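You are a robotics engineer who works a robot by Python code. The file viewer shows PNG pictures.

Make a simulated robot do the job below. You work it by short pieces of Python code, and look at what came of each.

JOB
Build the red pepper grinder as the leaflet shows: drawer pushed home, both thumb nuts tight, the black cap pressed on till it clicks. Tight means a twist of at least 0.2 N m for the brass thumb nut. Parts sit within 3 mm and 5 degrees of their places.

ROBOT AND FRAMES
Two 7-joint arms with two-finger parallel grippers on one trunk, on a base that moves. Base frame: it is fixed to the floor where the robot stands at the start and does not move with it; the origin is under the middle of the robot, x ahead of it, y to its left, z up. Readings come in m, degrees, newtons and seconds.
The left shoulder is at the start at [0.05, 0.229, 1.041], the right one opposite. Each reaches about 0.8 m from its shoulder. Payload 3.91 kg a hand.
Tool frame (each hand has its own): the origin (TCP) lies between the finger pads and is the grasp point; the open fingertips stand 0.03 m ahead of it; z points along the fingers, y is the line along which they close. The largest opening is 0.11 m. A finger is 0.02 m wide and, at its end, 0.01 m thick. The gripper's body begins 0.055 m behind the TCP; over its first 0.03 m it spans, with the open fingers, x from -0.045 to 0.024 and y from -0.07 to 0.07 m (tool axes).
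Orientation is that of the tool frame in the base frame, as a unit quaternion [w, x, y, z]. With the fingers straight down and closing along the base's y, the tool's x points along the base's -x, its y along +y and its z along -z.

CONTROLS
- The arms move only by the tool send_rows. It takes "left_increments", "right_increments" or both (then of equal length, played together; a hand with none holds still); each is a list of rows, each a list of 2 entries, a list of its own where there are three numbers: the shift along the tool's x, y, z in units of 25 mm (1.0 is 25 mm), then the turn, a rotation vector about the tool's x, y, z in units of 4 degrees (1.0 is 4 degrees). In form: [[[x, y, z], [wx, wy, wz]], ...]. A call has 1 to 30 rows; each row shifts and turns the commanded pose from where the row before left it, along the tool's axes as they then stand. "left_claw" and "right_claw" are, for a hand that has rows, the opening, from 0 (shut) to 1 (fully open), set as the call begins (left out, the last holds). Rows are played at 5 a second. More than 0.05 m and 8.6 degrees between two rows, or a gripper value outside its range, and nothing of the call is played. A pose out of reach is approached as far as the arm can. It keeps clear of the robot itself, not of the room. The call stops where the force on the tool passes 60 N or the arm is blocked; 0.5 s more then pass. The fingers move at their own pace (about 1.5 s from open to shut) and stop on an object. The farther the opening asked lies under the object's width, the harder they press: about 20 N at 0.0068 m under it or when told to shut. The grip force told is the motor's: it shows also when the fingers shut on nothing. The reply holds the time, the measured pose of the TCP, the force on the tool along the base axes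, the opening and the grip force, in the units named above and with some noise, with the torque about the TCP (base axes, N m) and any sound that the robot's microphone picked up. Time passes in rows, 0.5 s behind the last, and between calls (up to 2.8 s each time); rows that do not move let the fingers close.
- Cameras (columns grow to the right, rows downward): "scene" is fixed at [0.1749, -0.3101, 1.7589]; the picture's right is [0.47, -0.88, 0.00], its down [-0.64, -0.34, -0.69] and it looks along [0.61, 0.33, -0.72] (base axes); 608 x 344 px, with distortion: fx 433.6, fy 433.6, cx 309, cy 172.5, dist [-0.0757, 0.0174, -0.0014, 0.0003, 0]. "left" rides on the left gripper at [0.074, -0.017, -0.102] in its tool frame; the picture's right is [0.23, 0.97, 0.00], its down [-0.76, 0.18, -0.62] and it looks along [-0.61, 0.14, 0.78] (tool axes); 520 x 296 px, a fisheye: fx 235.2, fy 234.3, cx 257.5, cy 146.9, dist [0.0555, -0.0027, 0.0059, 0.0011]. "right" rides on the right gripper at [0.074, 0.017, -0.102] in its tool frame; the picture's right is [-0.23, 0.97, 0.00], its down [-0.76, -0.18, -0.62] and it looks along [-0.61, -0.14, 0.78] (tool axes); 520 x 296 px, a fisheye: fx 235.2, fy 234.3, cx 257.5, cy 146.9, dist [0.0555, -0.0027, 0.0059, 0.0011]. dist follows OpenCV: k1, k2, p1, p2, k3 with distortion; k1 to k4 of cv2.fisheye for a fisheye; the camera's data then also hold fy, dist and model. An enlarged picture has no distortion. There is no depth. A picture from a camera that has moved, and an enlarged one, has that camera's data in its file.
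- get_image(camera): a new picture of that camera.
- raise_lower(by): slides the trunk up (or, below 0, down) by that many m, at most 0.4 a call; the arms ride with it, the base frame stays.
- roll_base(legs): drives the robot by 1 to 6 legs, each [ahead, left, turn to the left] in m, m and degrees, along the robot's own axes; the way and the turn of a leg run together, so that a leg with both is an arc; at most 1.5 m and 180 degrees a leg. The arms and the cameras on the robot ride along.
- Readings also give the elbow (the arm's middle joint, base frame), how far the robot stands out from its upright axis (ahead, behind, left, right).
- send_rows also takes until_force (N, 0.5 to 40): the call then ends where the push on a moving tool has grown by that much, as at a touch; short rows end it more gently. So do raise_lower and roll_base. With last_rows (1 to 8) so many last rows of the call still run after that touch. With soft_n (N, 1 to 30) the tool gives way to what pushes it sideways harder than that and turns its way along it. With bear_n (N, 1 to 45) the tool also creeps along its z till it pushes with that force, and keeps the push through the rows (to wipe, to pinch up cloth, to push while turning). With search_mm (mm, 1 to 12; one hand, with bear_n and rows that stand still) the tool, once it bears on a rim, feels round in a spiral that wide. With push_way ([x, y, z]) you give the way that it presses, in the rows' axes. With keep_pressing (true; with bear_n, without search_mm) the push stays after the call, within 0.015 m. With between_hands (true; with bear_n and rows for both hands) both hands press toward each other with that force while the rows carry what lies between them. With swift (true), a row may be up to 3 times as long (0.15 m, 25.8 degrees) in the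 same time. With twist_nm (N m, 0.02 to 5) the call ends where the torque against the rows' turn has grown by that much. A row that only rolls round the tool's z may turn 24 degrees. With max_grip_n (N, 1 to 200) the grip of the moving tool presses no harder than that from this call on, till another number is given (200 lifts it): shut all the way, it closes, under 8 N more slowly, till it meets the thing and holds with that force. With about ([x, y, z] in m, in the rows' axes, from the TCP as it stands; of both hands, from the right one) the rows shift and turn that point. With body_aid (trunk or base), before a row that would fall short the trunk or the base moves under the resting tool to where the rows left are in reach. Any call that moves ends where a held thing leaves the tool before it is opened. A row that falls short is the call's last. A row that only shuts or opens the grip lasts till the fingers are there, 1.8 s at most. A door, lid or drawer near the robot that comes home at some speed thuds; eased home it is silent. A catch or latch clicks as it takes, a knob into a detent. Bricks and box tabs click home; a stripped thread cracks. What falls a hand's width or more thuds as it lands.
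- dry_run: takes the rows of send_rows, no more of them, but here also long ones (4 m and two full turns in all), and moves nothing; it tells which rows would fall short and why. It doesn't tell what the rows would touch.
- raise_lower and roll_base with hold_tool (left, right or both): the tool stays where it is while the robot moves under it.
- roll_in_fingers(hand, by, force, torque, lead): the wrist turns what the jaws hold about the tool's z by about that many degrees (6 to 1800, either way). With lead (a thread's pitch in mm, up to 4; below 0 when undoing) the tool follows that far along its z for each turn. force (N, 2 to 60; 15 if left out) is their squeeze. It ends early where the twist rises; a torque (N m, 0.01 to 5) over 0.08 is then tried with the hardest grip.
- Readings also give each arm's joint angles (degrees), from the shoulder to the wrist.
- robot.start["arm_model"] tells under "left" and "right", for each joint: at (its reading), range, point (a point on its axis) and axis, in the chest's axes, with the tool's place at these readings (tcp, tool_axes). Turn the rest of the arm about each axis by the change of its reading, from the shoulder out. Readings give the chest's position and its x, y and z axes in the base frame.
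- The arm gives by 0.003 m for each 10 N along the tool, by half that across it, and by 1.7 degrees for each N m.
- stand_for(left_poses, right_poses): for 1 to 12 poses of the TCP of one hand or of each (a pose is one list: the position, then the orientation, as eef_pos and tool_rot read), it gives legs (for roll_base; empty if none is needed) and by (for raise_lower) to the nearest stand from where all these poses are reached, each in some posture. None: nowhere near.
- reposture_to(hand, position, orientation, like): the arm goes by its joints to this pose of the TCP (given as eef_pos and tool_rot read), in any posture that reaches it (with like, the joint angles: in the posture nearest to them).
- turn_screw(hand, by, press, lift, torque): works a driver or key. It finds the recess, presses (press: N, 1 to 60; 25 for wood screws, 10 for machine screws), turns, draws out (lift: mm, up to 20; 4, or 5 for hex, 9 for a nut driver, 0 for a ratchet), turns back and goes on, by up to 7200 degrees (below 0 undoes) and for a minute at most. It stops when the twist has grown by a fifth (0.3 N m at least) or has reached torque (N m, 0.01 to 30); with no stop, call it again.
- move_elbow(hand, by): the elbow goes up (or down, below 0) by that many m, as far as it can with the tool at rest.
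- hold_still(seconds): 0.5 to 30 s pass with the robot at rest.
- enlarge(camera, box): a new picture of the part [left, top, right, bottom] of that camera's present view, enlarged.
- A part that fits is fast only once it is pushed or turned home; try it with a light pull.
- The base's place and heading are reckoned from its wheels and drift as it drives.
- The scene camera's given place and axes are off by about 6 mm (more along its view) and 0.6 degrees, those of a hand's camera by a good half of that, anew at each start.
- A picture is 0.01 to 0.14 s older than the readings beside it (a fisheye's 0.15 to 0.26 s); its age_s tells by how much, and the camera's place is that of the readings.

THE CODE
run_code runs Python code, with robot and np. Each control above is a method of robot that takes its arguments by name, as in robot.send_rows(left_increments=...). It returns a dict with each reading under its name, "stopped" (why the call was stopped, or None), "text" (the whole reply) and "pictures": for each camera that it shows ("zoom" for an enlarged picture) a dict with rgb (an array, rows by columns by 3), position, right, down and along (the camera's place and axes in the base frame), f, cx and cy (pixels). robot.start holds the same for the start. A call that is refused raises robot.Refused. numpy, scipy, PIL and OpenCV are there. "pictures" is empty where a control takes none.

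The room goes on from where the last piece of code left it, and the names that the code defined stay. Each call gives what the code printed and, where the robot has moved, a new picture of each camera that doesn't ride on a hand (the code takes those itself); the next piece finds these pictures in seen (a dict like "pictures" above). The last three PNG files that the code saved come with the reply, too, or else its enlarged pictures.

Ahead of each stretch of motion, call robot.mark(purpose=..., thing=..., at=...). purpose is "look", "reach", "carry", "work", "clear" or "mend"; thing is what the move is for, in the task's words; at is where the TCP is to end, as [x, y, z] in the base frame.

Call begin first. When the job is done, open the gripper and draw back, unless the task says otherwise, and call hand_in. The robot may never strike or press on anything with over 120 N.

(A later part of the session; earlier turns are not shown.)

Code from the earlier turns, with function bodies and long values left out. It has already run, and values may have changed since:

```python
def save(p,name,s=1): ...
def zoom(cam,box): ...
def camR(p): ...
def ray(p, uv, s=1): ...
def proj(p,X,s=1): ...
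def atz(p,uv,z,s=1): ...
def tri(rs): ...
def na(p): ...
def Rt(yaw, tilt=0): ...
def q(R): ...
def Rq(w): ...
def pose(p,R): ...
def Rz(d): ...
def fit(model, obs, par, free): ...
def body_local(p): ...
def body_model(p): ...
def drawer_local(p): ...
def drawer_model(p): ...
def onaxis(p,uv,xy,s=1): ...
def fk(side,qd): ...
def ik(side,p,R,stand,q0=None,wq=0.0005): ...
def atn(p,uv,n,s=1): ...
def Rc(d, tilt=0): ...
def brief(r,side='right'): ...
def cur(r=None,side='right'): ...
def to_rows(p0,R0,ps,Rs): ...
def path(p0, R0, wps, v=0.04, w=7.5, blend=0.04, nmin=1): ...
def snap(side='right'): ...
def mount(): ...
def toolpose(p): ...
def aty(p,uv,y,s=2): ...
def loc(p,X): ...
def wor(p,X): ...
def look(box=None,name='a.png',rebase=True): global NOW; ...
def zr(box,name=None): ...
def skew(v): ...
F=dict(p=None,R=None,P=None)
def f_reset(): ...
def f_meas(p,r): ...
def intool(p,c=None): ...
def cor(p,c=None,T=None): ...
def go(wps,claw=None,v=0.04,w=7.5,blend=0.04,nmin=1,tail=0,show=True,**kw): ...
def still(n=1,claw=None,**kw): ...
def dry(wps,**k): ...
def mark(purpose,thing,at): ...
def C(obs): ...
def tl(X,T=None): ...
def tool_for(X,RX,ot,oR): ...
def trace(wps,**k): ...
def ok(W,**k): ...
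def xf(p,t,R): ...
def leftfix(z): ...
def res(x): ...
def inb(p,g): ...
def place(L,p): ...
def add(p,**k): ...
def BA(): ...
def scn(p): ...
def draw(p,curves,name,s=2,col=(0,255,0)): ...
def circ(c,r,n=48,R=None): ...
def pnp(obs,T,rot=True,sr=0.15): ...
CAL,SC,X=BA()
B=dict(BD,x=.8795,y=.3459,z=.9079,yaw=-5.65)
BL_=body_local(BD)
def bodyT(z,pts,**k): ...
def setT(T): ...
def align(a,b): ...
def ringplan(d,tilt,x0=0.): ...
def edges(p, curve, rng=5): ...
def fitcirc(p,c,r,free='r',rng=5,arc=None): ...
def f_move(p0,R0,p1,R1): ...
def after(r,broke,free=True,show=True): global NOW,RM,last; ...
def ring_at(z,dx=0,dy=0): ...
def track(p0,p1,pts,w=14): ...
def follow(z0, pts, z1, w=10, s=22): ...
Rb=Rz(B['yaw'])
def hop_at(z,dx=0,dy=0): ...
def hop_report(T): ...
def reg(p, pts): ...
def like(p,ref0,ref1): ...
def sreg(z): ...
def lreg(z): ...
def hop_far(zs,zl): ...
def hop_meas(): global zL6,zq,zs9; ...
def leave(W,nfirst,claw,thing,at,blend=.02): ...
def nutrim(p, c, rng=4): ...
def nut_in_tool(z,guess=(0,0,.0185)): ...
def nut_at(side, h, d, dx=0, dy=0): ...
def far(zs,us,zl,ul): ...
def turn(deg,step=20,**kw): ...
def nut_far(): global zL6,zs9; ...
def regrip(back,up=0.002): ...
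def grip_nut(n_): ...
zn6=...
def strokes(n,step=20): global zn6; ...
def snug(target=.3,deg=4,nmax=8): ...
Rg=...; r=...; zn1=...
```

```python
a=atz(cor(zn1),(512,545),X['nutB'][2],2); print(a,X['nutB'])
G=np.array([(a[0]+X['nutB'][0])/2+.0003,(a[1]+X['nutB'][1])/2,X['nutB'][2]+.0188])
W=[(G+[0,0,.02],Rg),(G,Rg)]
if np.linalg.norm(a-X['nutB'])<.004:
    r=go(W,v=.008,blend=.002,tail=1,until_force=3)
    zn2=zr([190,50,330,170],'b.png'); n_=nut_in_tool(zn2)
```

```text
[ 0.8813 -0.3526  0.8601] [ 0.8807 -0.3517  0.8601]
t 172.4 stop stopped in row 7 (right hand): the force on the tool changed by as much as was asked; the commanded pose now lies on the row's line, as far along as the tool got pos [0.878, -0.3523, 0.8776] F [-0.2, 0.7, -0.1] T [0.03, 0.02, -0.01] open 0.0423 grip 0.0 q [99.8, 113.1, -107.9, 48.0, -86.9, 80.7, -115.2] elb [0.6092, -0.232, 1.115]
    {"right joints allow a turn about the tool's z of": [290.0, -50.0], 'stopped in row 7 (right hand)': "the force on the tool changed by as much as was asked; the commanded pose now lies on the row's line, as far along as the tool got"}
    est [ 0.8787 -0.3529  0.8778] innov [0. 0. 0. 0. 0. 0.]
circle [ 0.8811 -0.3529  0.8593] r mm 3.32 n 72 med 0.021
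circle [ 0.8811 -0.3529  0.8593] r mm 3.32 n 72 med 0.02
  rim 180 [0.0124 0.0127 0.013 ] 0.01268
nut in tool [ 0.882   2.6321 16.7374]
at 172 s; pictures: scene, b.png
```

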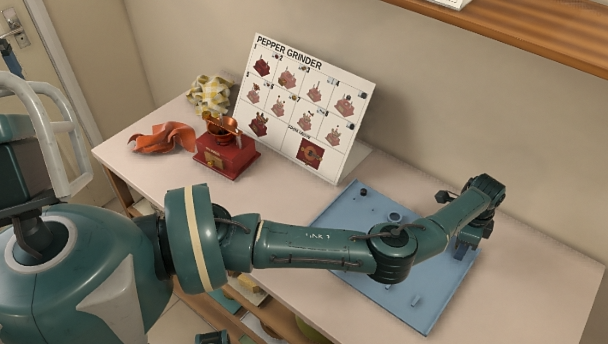

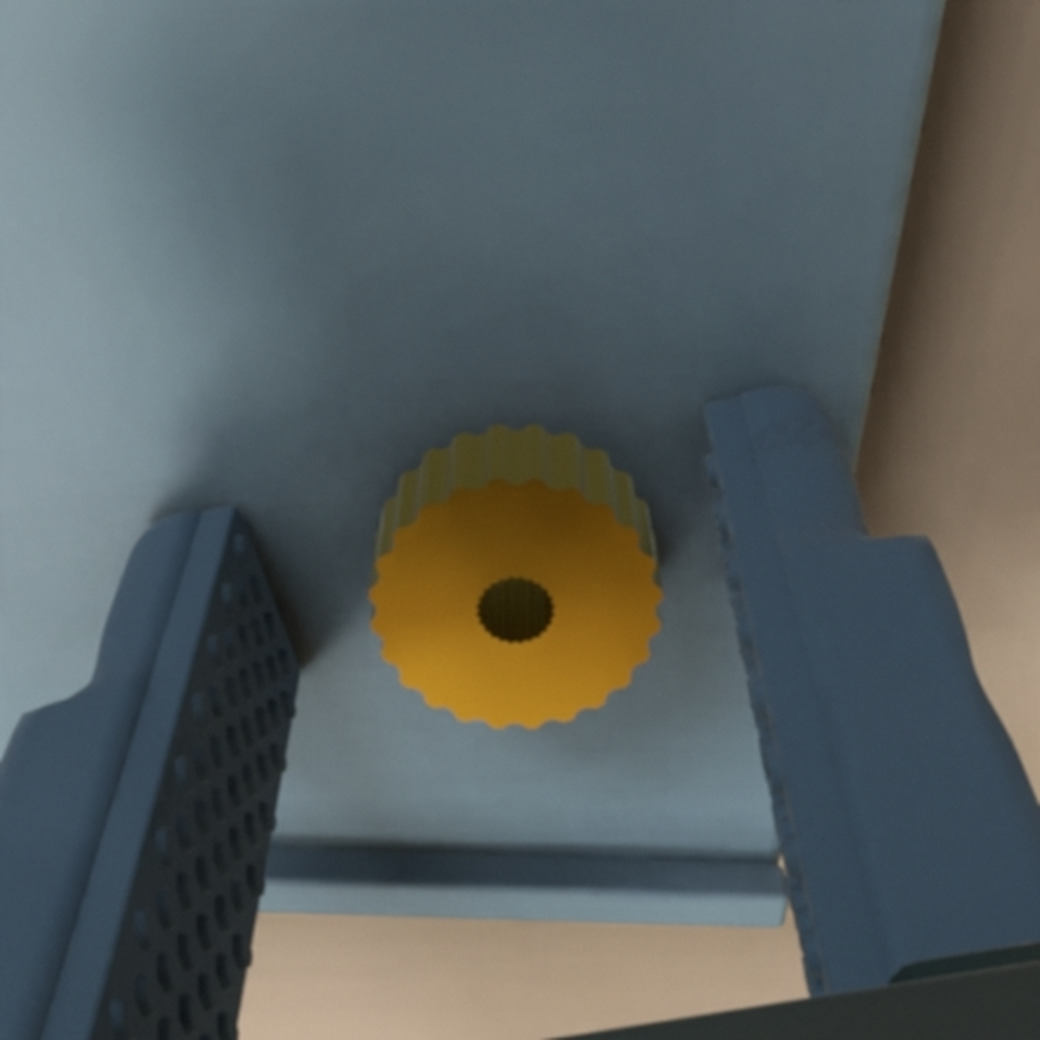

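```python
r=go([(F['p']+F['R'].apply([.0007,.002,-.002]),F['R'])],v=.004,show=False)
zn2=zr([190,50,330,170]); n_=nut_in_tool(zn2)
r=still(1,claw=0.0)
zn3=zr([190,50,330,170],'b.png')
T=NOW['T']; c,_=fitcirc(cor(zn3),T[0]+T[1].apply([n_[0],0,n_[2]]),.0033,rng=8); Nt=tl(c); print(Nt*1000)
```

```text
circle [ 0.8816 -0.3513  0.8619] r mm 3.26 n 72 med 0.021
circle [ 0.8816 -0.3513  0.8619] r mm 3.26 n 72 med 0.021
  rim 180 [0.0122 0.0125 0.0128] 0.0125
nut in tool [ 0.0334  0.9832 18.4925]
t 174.0 stop None pos [0.8804, -0.3507, 0.8815] F [-0.1, 0.1, 0.6] T [0.01, -0.02, 0.01] open 0.0232 grip 20.1 q [99.5, 112.8, -107.4, 47.8, -86.9, 81.1, -115.0] elb [0.6072, -0.2307, 1.1172]
    {'left_mean force': [-0.01, 0.05, 0.11], 'right_mean force': [-0.41, -0.14, 0.02], "right joints allow a turn about the tool's z of": [290.0, -50.0]}
    est [ 0.8806 -0.3512  0.8806] innov [ 0.03  0.64  0.66 -0.01 -0.   -0.03]
circle [ 0.8808 -0.3508  0.8621] r mm 3.24 n 72 med 0.018
[ 0.3326  0.1808 18.493 ]
at 174 s; pictures: scene, b.png
```

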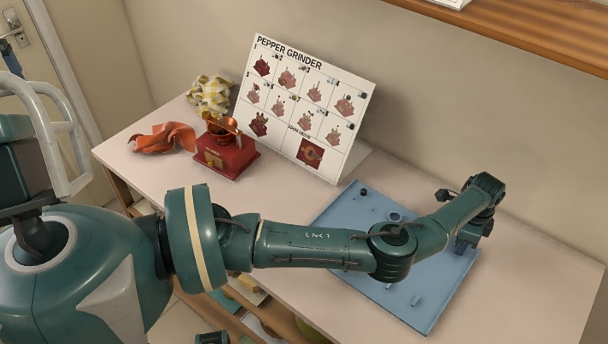

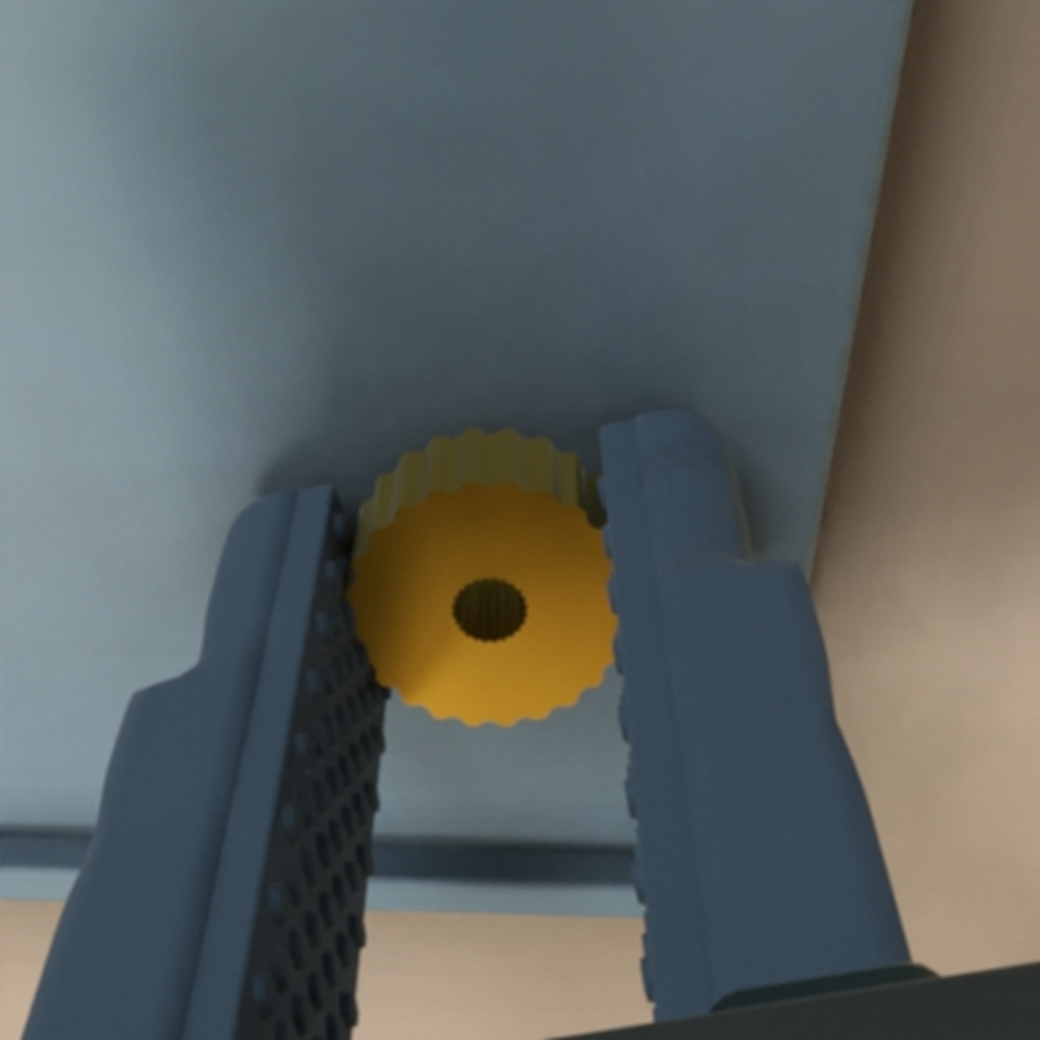

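```python
t,R=F['p'],F['R']; e=nut_at(-1,.076,200)
W=[(t+[0,0,.05],R),([.87,-.20,.99],Rc(118,0)),([.86,.18,1.05],Rc(182,0)),(e[0]+[0,-.008,.036],e[1]),(e[0]+[0,0,.018],e[1])]
mark('carry','thumb nut',nut_at(-1,.0625,200)[0])
if ok(W,blend=.02):
    r=go(W,blend=.02)
    r=go([e],v=.004,tail=1)
    zn4=zr([140,20,380,200],'a.png')
    zs9=zoom('scene',[210,105,260,150]); save(zs9,'b.png',2); zL6=leftfix(zoom('left',[30,15,105,95])); save(zL6,'c.png',2)
```

```text
21 every row is in reach
t 178.7 stop None pos [0.8755, 0.2902, 1.0336] F [0.0, 0.2, 0.0] T [0.01, -0.01, 0.01] open 0.0232 grip 20.1 q [92.6, 54.6, -78.2, 85.8, -89.7, 104.1, -124.4] elb [0.7846, 0.015, 1.1514]
    {"right joints allow a turn about the tool's z of": [290.0, -40.0]}
    est [0.8741 0.2902 1.034 ] innov [ 0.74  0.98 -0.37 -0.21 -0.19  0.31]
t 180.3 stop None pos [0.8724, 0.29, 1.0164] F [0.3, -0.3, -0.6] T [0.01, 0.03, 0.02] open 0.0232 grip 20.3 q [90.7, 55.4, -78.6, 87.1, -90.4, 102.1, -124.1] elb [0.7838, 0.0092, 1.1472]
    {"right joints allow a turn about the tool's z of": [290.0, -40.0]}
    est [0.8732 0.29   1.0163] innov [-1.77 -0.25  0.28 -0.23 -0.15  0.21]
at 180 s; pictures: scene, a.png, b.png, c.png
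```

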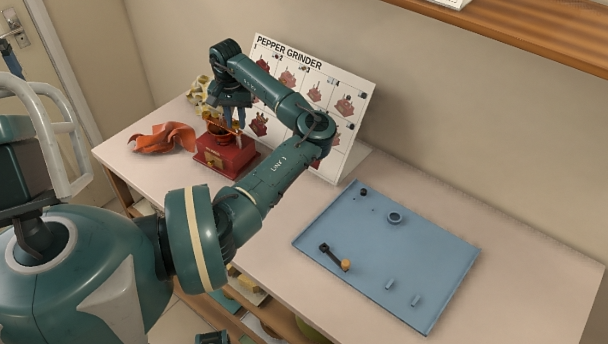

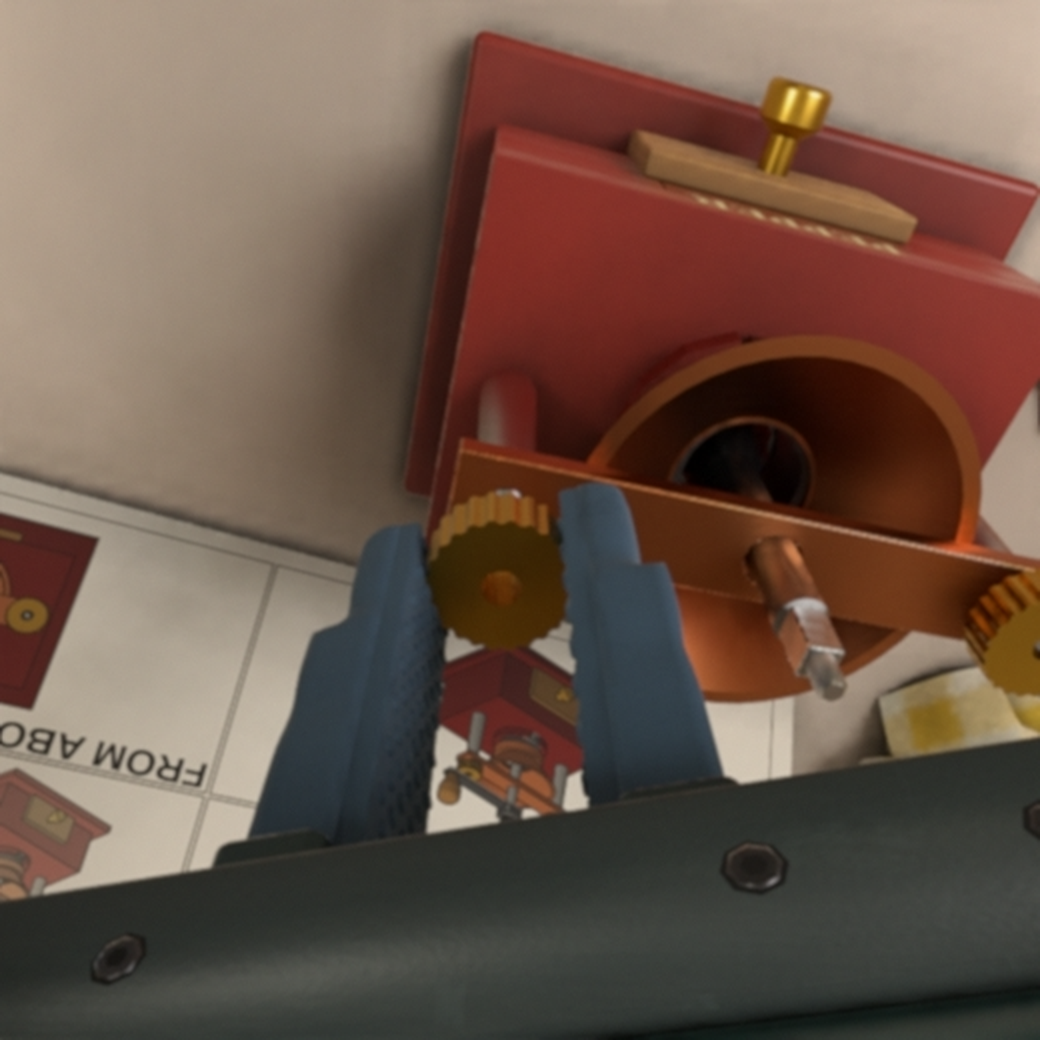

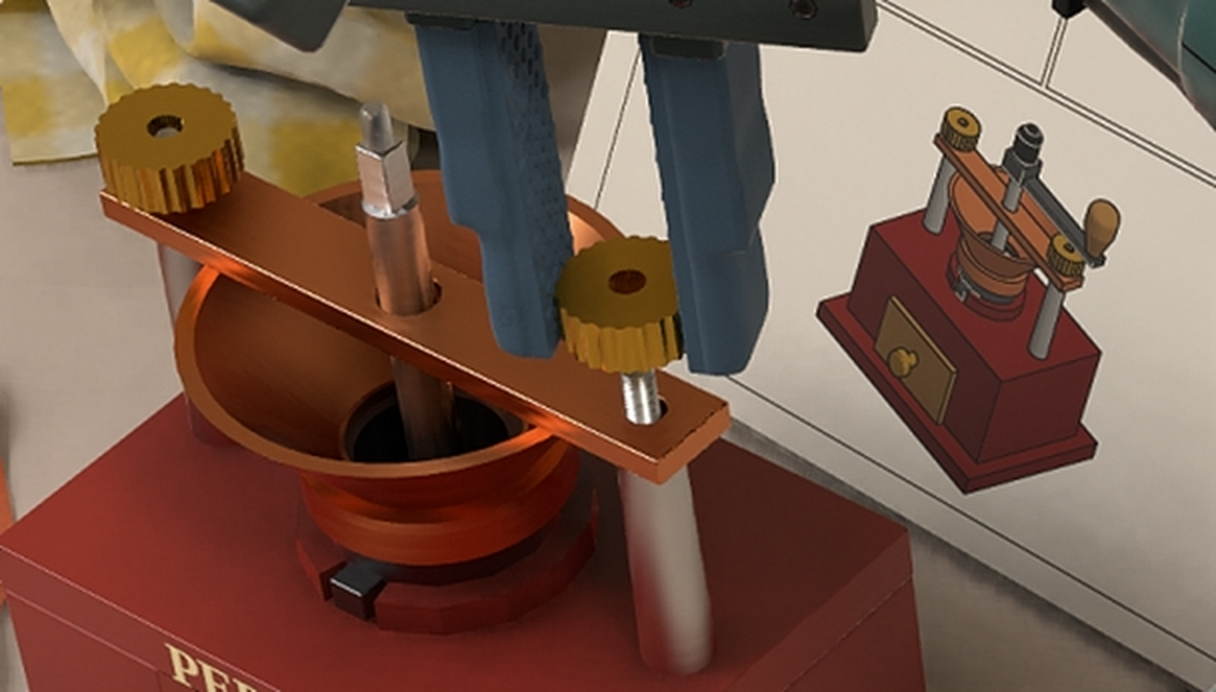

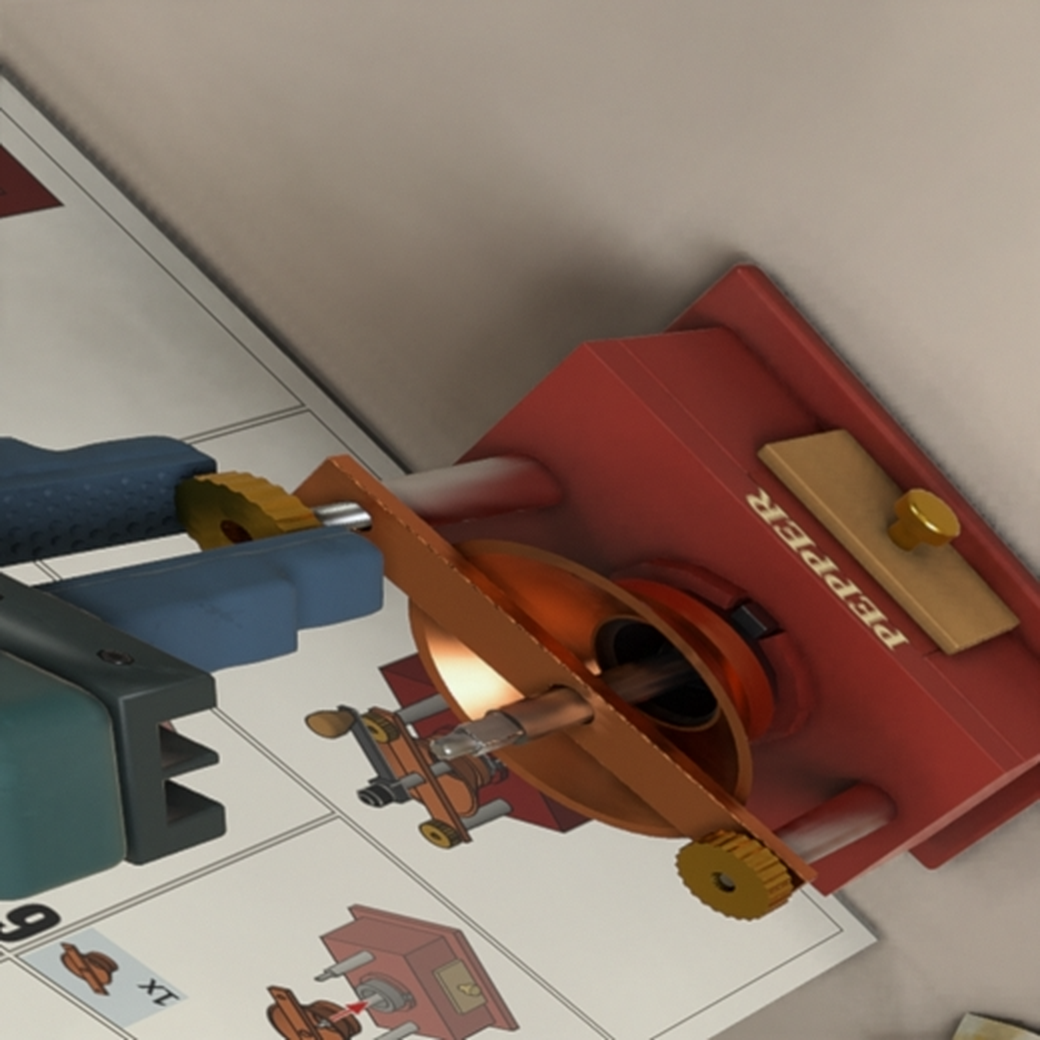

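```python
print('nut',far(zs9,(627,281),zL6,(236,534)),'left nut',far(zs9,(165,125),zL6,(723,880)),'tip',far(zs9,(373,109),zL6,(438,747)))
BL_['tip']=(.0006,.0003,.101)
T=bodyT(zn4,dict(FR=(491,159),tip=(832,688),FRb=(498,125))); print(loc(B,T[0]+T[1].apply(Nt))*1000)
print(loc(B,F['p']+F['R'].apply(Nt))*1000, proj(lreg(zL6),[wor(B,BL_[k]) for k in ('FR','BL')],2))
```

```text
nut (array([  0.6583, -56.5556,  88.4836]), [0.1, 0.1]) left nut (array([-0.2856, 55.9981, 72.1913]), [0.6, 0.6]) tip (array([  0.319 ,   0.1214, 100.881 ]), [0.4, 0.4])
pnp [-0.14 -0.69  1.92  0.09  0.03 -0.22] rms 1.31
[ -1.2154 -56.9507  91.8733]
[ -1.1348 -56.2851  89.9533] [[582.5703 341.6645]
 [825.6102 897.4892]]
at 180 s; pictures: none, as the robot has not moved
```

```python
zn4w=zr([190,20,450,200],'a.png')
zL7=leftfix(zoom('left',[38,36,70,66])); save(zL7,'c.png',2)
```

```text
at 180 s; pictures: a.png, c.png
```

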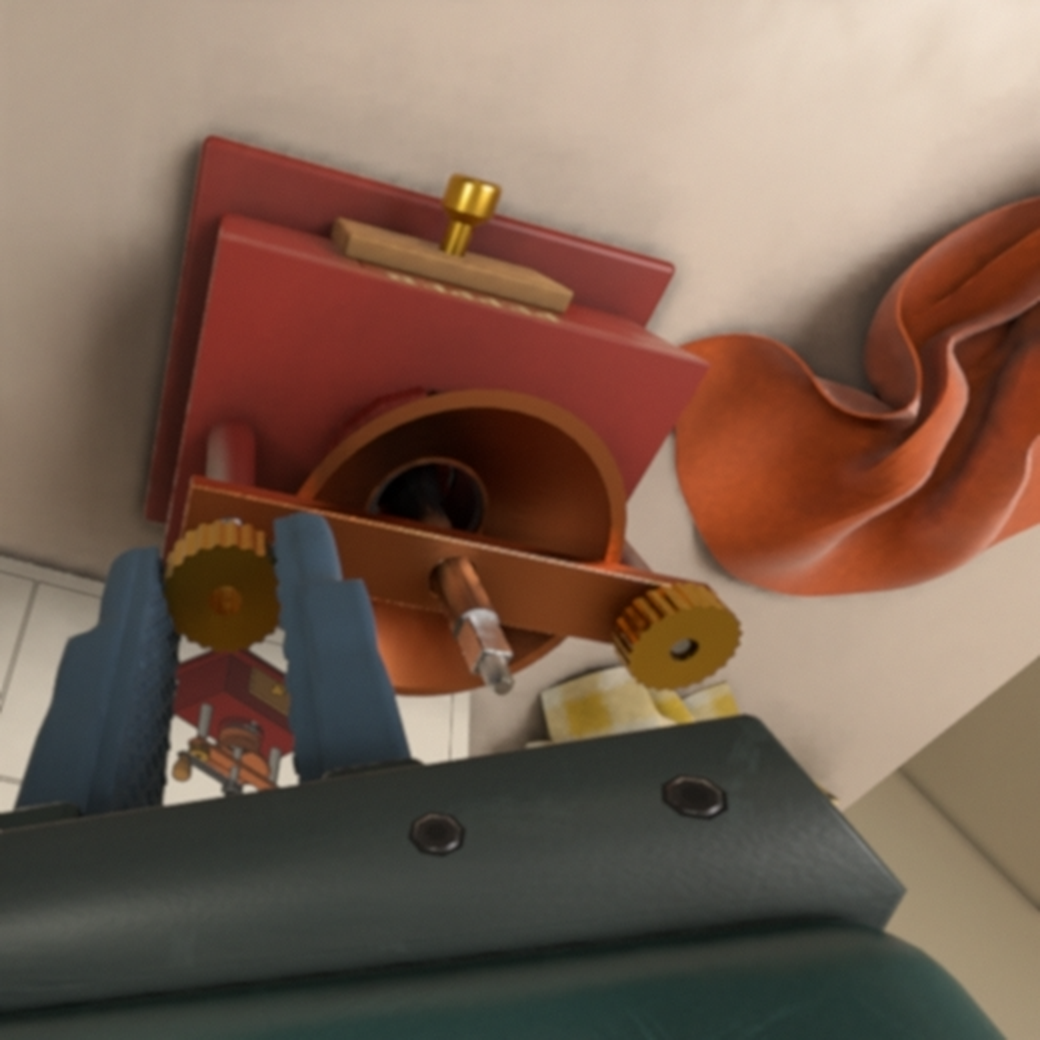

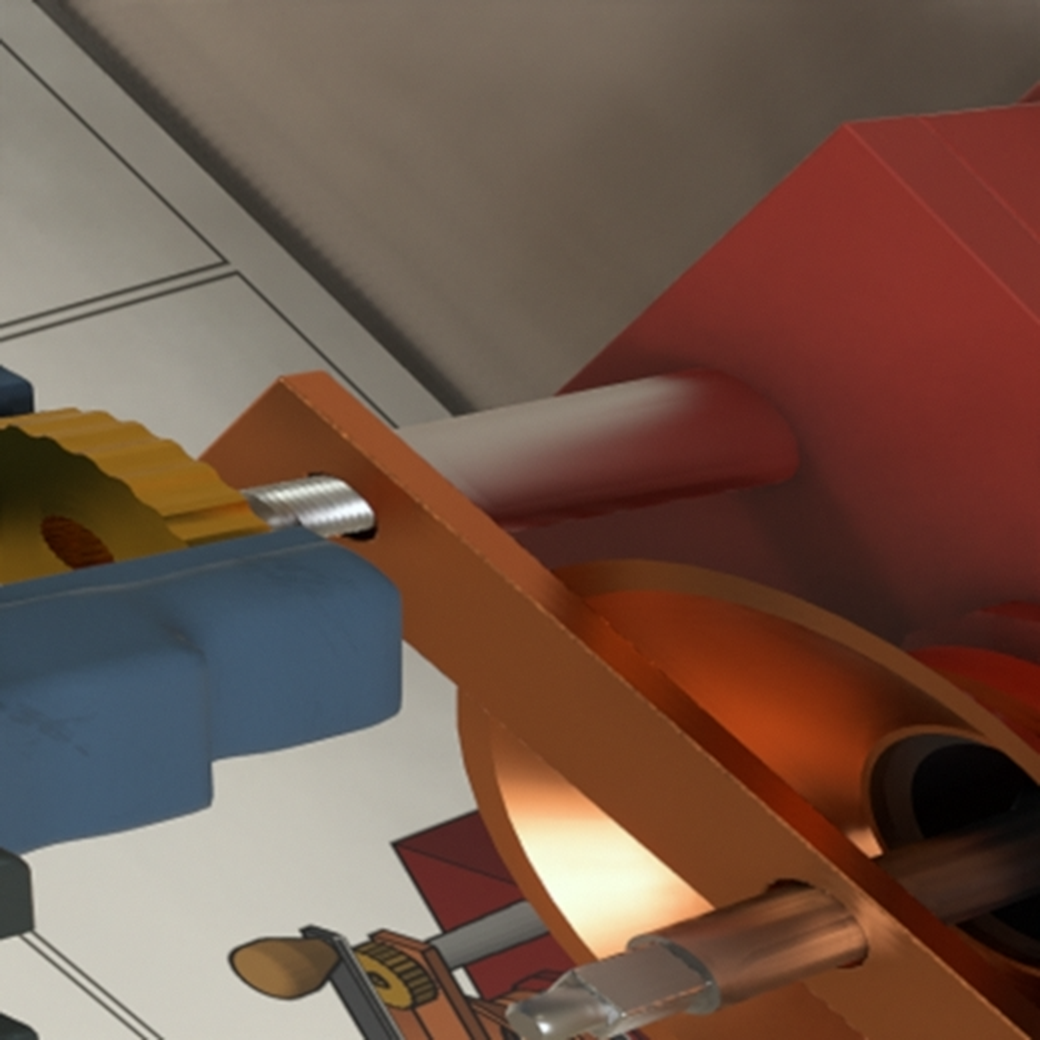

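```python
BL_['NL']=(0,.0561,.072)
T=bodyT(zn4w,dict(FR=(217,241),FL=(710,364),tip=(504,686),NL=(684,649))); print(loc(B,T[0]+T[1].apply(Nt))*1000)
print('nut',far(zs9,(627,281),zL7,(78,545)), proj(lreg(zL7),[wor(B,BL_[k]) for k in ('FR','TR','tip')],2))
Xw,e=tri([ray(sreg(zs9),(627,281),2),ray(lreg(zL7),(78,545),2),ray(cor(zn4,None,T),(500,588),2)]); print(loc(B,Xw)*1000,e)
```

```text
pnp [ 0.44 -0.41  0.4   0.02  0.15 -0.18] rms 1.02
[ -0.7051 -56.6518  90.3592]
nut (array([  0.5557, -56.5789,  88.3754]), [0.1, 0.1]) [[ 842.4236  121.1517]
 [ 240.5767  517.9036]
 [ 518.5578 1022.92  ]]
[  0.4608 -56.6181  88.3925] [0.1, 0.1, 0.1]
at 180 s; pictures: none, as the robot has not moved
```

```python
t,R=F['p'],F['R']; Rn=Rc(200,0); o=t+R.apply(Nt)
r=go([(o+Rb.apply([.0001,.0005,-.003])-Rn.apply(Nt),Rn),(o+Rb.apply([.0001,.0005,-.017])-Rn.apply(Nt),Rn)],v=.0012,blend=0,until_force=2.5)
print(loc(B,F['p']+F['R'].apply(Nt))*1000)
zs9=zoom('scene',[210,105,260,150]); save(zs9,'b.png',2); zn5=zr([190,50,330,170],'a.png')
```

```text
t 183.3 stop stopped in row 12 (right hand): the force on the tool changed by as much as was asked; the commanded pose now lies on the row's line, as far along as the tool got pos [0.8744, 0.2896, 1.0043] F [-0.7, 0.5, -1.7] T [0.0, 0.05, 0.01] open 0.0232 grip 20.7 q [89.4, 55.6, -78.9, 87.4, -90.9, 100.7, -124.1] elb [0.7847, 0.0111, 1.1406]
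    {"right joints allow a turn about the tool's z of": [290.0, -40.0], 'stopped in row 12 (right hand)': "the force on the tool changed by as much as was asked; the commanded pose now lies on the row's line, as far along as the tool got"}
    est [0.8736 0.2904 1.0046] innov [0. 0. 0. 0. 0. 0.]
[ -0.8142 -55.8126  78.2504]
at 183 s; pictures: scene, b.png, a.png
```

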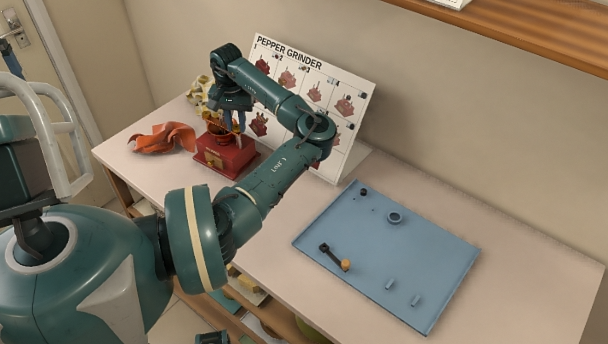

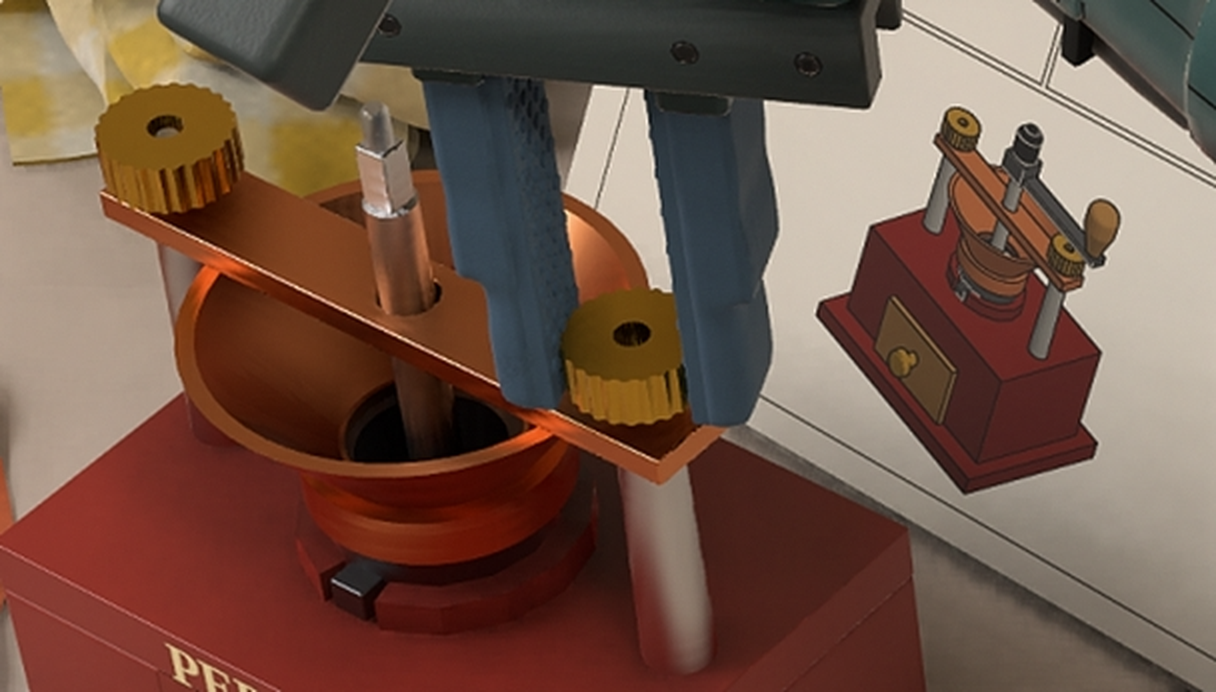

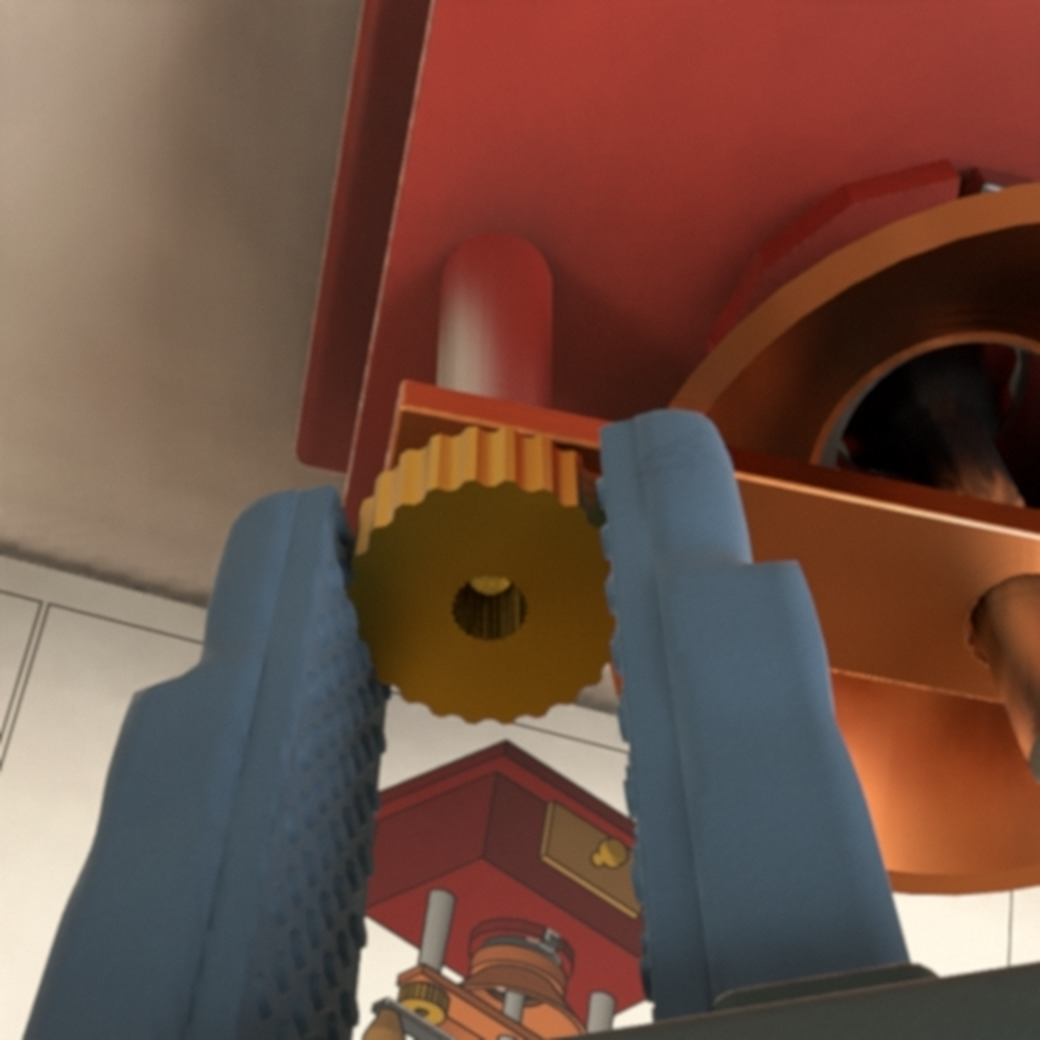

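```python
zsA=zs9
def nut_far():
    global zs9
    zs9=zoom('scene',[210,105,260,150]); save(zs9,'b.png',2)
    a=follow(zsA,dict(n=(631,333)),zs9,w=12,s=15); b=follow(zsA,dict(BR=(907,529),NL=(165,125)),zs9,w=12,s=15)
    print('nut top',(onaxis(sreg(zs9),a['n'],wor(B,[0,-.0561,0]),2)[0]-B['z'])*1000 if a else None,b)
nut_far()
mark('work','thumb nut',F['p']+[0,0,-.004])
r=turn(286,bear_n=3,twist_nm=0.15)
for i in range(3):
    if r['stopped'] or np.linalg.norm(r['right_contact_force'])>7: break
    r=regrip(298,up=.001 if i==0 else 0); nut_far()
    if r['stopped']: break
    r=robot.send_rows(right_increments=[[[0,0,0],[0,0,0]]],right_claw=0.0)
    r=turn(298,twist_nm=0.15)
zn6=zr([190,50,330,170],'a.png')
```

```text
nut top 76.68113189488146 {'BR': (907, 529), 'NL': (165, 125)}
t 186.7 stop None pos [0.8739, 0.2899, 1.0032] F [-4.1, -0.9, 2.8] T [-0.08, 0.07, 0.02] open 0.0232 grip 20.2 q [83.5, 54.7, -70.6, 87.2, -94.5, 104.0, 161.6] elb [0.784, 0.0148, 1.1214]
    {"right joints allow a turn about the tool's z of": [10.0, -330.0]}
    est [0.8733 0.2897 1.0033] innov [0. 0. 0. 0. 0. 0.]
   d -85.8 nut [ -0.6921 -56.9146  76.9025] lean [ 0.08 -0.09]
nut top 75.96980175671165 {'BR': (907, 529), 'NL': (165, 125)}
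t 195.1 stop None pos [0.8745, 0.2899, 1.0014] F [-1.2, 0.4, -2.0] T [0.04, -0.06, -0.02] open 0.0235 grip 20.2 q [82.2, 54.7, -69.2, 87.5, -95.2, 104.2, 162.2] elb [0.7853, 0.0117, 1.1228]
    {"right joints allow a turn about the tool's z of": [10.0, -330.0]}
    est [0.8738 0.2899 1.0028] innov [-0.19  0.25 -2.18 -0.02  0.21 -0.47]
   d -86.1 nut [ -0.2517 -56.6311  76.3645] lean [ 0.03 -0.01]
nut top 75.06122470918642 {'BR': (907, 529), 'NL': (165, 125)}
t 203.6 stop None pos [0.8749, 0.2907, 1.0016] F [-1.5, 1.7, -0.3] T [0.02, 0.06, 0.04] open 0.0237 grip 19.9 q [83.6, 54.7, -70.6, 87.4, -94.4, 103.8, 162.5] elb [0.7827, 0.0137, 1.1218]
    {"right joints allow a turn about the tool's z of": [10.0, -330.0]}
    est [0.8742 0.2901 1.0025] innov [-0.61  0.75 -1.64  0.02 -0.02 -0.4 ]
   d -86.2 nut [  0.0624 -56.3807  76.0628] lean [0.04 0.03]
nut top 74.34843752386422 {'BR': (907, 529), 'NL': (165, 125)}
t 211.3 stop None pos [0.8738, 0.2914, 1.0007] F [-4.1, 2.5, -0.3] T [0.07, 0.08, 0.01] open 0.0241 grip 19.8 q [82.8, 54.5, -69.9, 87.2, -94.9, 104.0, 162.4] elb [0.783, 0.0128, 1.1215]
    {"right joints allow a turn about the tool's z of": [10.0, -330.0]}
    est [0.874  0.2902 1.0023] innov [-0.44  0.99 -1.44 -0.09  0.13 -0.33]
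   d -86.2 nut [ -0.0681 -56.271   75.9471] lean [0.06 0.02]
at 211 s; pictures: scene, b.png, a.png
```

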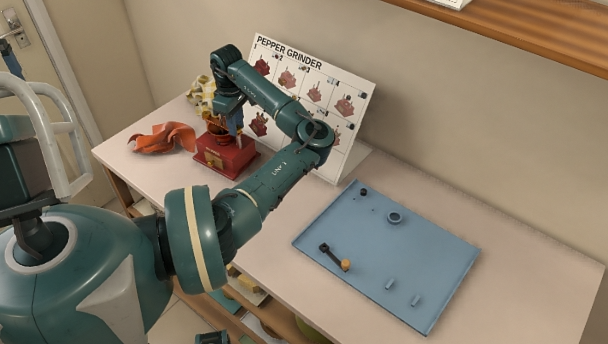

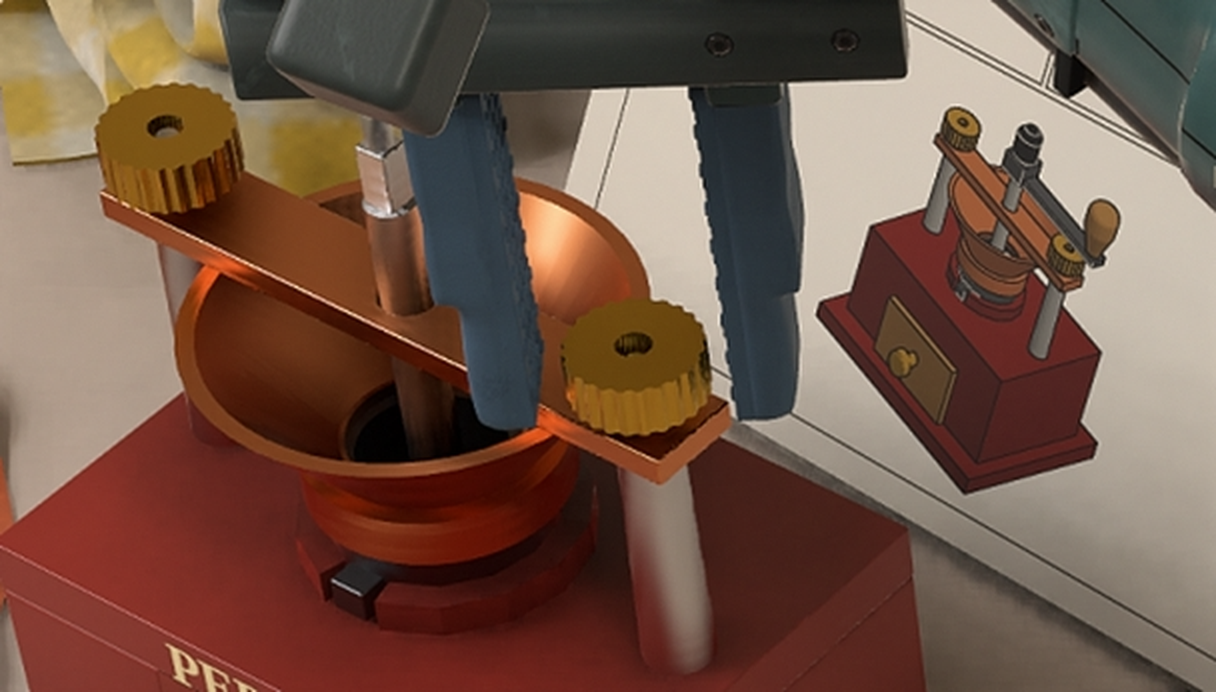

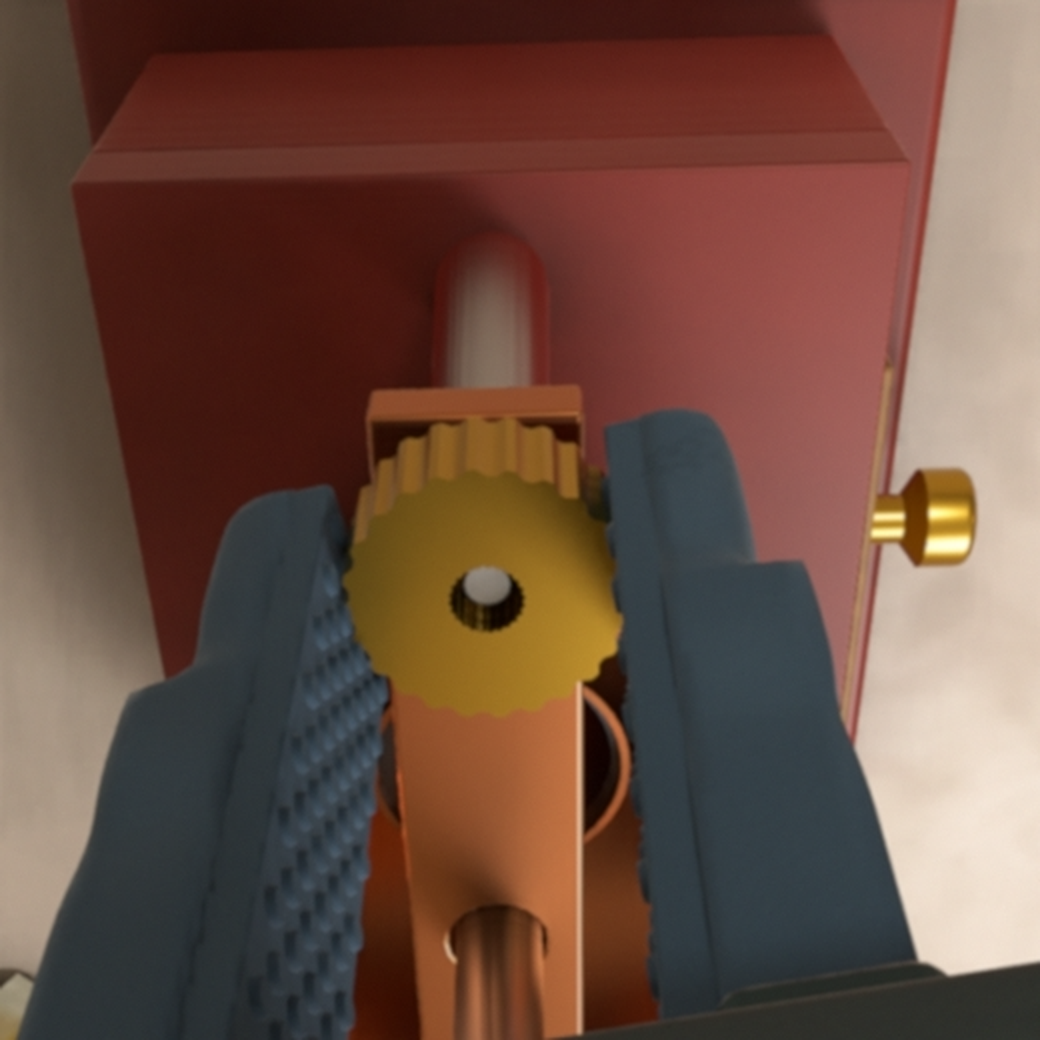

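```python
for i in range(3):
    r=regrip(298,up=-.001 if i==0 else 0); nut_far()
    if r['stopped']: break
    r=robot.send_rows(right_increments=[[[0,0,0],[0,0,0]]],right_claw=0.0)
    r=turn(298,step=14,twist_nm=0.15)
    if r['stopped'] or np.linalg.norm(r['right_contact_force'])>7: break
zn6=zr([190,50,330,170],'a.png'); nut_far()
```

```text
nut top 73.4380505876171 {'BR': (907, 529), 'NL': (165, 125)}
t 220.8 stop stopped in row 22 (right hand): the torque grew by the amount asked; the commanded pose is now the measured one pos [0.872, 0.2915, 1.0009] F [-0.9, -1.1, 0.6] T [0.0, 0.03, -0.25] open 0.023 grip 20.0 q [81.9, 54.4, -68.9, 87.4, -95.4, 104.3, 146.1] elb [0.7855, 0.0127, 1.1163]
    {"right joints allow a turn about the tool's z of": [20.0, -310.0], 'stopped in row 22 (right hand)': 'the torque grew by the amount asked; the commanded pose is now the measured one'}
    est [0.8725 0.2918 1.0004] innov [0. 0. 0. 0. 0. 0.]
   d -70.2 nut [ -1.6635 -54.8721  73.9792] lean [-0.06  0.05]
nut top None {'BR': (907, 529), 'NL': (165, 125)}
at 221 s; pictures: scene, a.png, b.png
```

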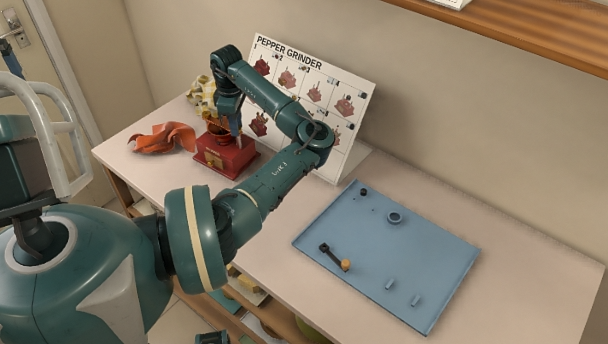

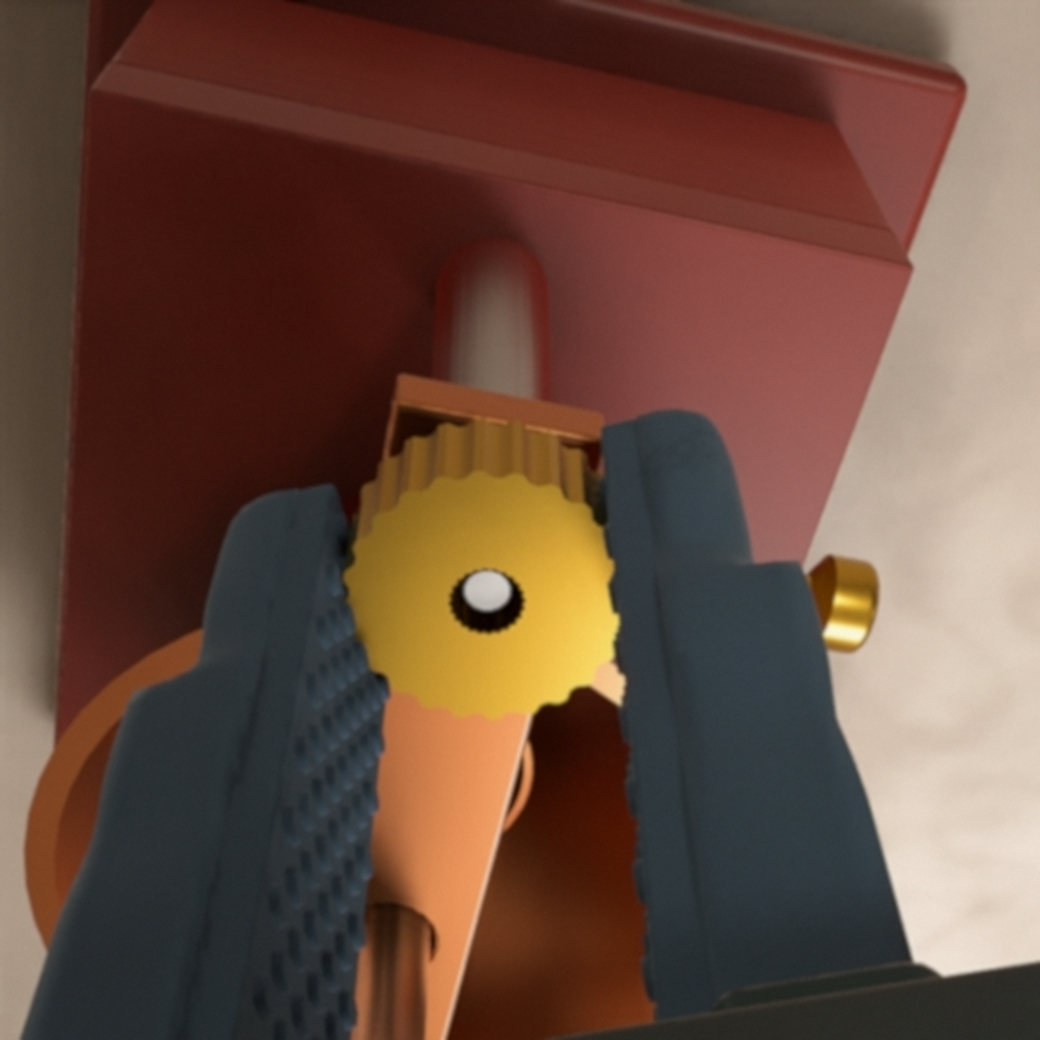

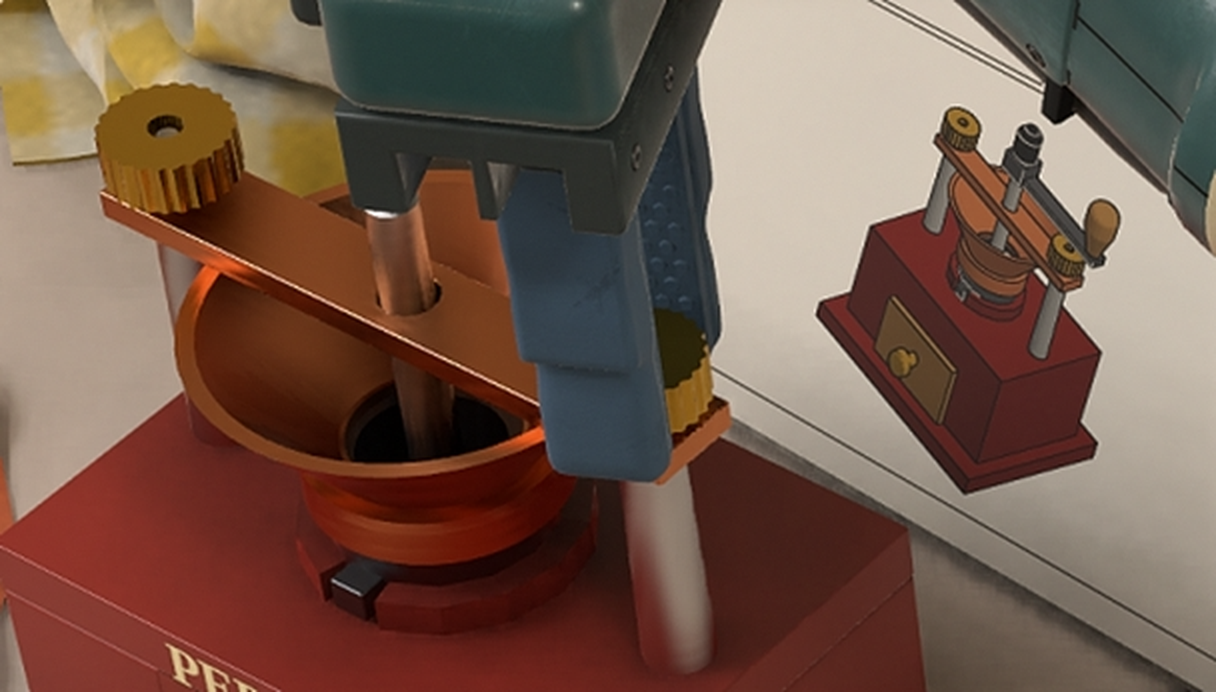

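```python
r=turn(6,step=2)
if r['right_ft_torque'][2]<.32: r=snug(target=.32,deg=4,nmax=3)
zn7=zr([190,50,330,170],'a.png'); nut_far()
```

```text
t 221.7 stop None pos [0.8718, 0.2919, 1.0009] F [4.0, 1.3, -0.2] T [0.01, -0.03, 0.26] open 0.0232 grip 20.4 q [81.7, 54.5, -68.6, 87.7, -95.6, 104.2, 150.7] elb [0.7817, 0.0135, 1.1177]
    {"right joints allow a turn about the tool's z of": [20.0, -320.0]}
    est [0.8725 0.2918 1.0004] innov [-0.28 -0.18 -0.19 -0.02 -0.13  1.5 ]
   d -76.2 nut [ -1.7029 -54.8679  73.9793] lean [-0.06  0.05]
t 222.4 stop None pos [0.8721, 0.2915, 1.0008] F [1.5, -0.4, 0.3] T [0.0, 0.02, 0.27] open 0.0236 grip 20.3 q [81.6, 54.4, -68.5, 87.4, -95.6, 104.4, 154.9] elb [0.7816, 0.0149, 1.1142]
    {"right joints allow a turn about the tool's z of": [10.0, -320.0]}
    est [0.8725 0.2916 1.0005] innov [-0.02 -0.41  0.28  0.07 -0.08  1.07]
   d -79.6 nut [ -1.7016 -55.0555  74.1214] lean [-0.02  0.08]
t 223.2 stop None pos [0.8722, 0.2911, 1.0008] F [0.4, 0.4, -0.2] T [0.01, 0.02, 0.19] open 0.0237 grip 20.1 q [81.5, 54.5, -68.3, 87.5, -95.7, 104.3, 158.9] elb [0.7805, 0.01, 1.1162]
    {"right joints allow a turn about the tool's z of": [10.0, -330.0]}
    est [0.8724 0.2912 1.0004] innov [-0.25 -1.08 -0.31 -0.01 -0.01  0.53]
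   d -83.5 nut [ -1.773  -55.424   74.0173] lean [-0.02  0.08]
t 224.0 stop None pos [0.8739, 0.291, 1.0002] F [-0.7, 0.9, 0.3] T [0.02, 0.01, 0.17] open 0.0239 grip 20.4 q [81.4, 54.6, -68.1, 87.6, -95.7, 104.4, 162.9] elb [0.7805, 0.01, 1.1162]
    {"right joints allow a turn about the tool's z of": [10.0, -330.0]}
    est [0.8726 0.2911 1.0004] innov [ 0.83 -0.53 -0.08  0.14  0.02  0.32]
   d -87.4 nut [ -1.5732 -55.5215  73.996 ] lean [-0.02  0.12]
nut top None {'BR': (907, 529), 'NL': (165, 125)}
at 224 s; pictures: scene, a.png, b.png
```

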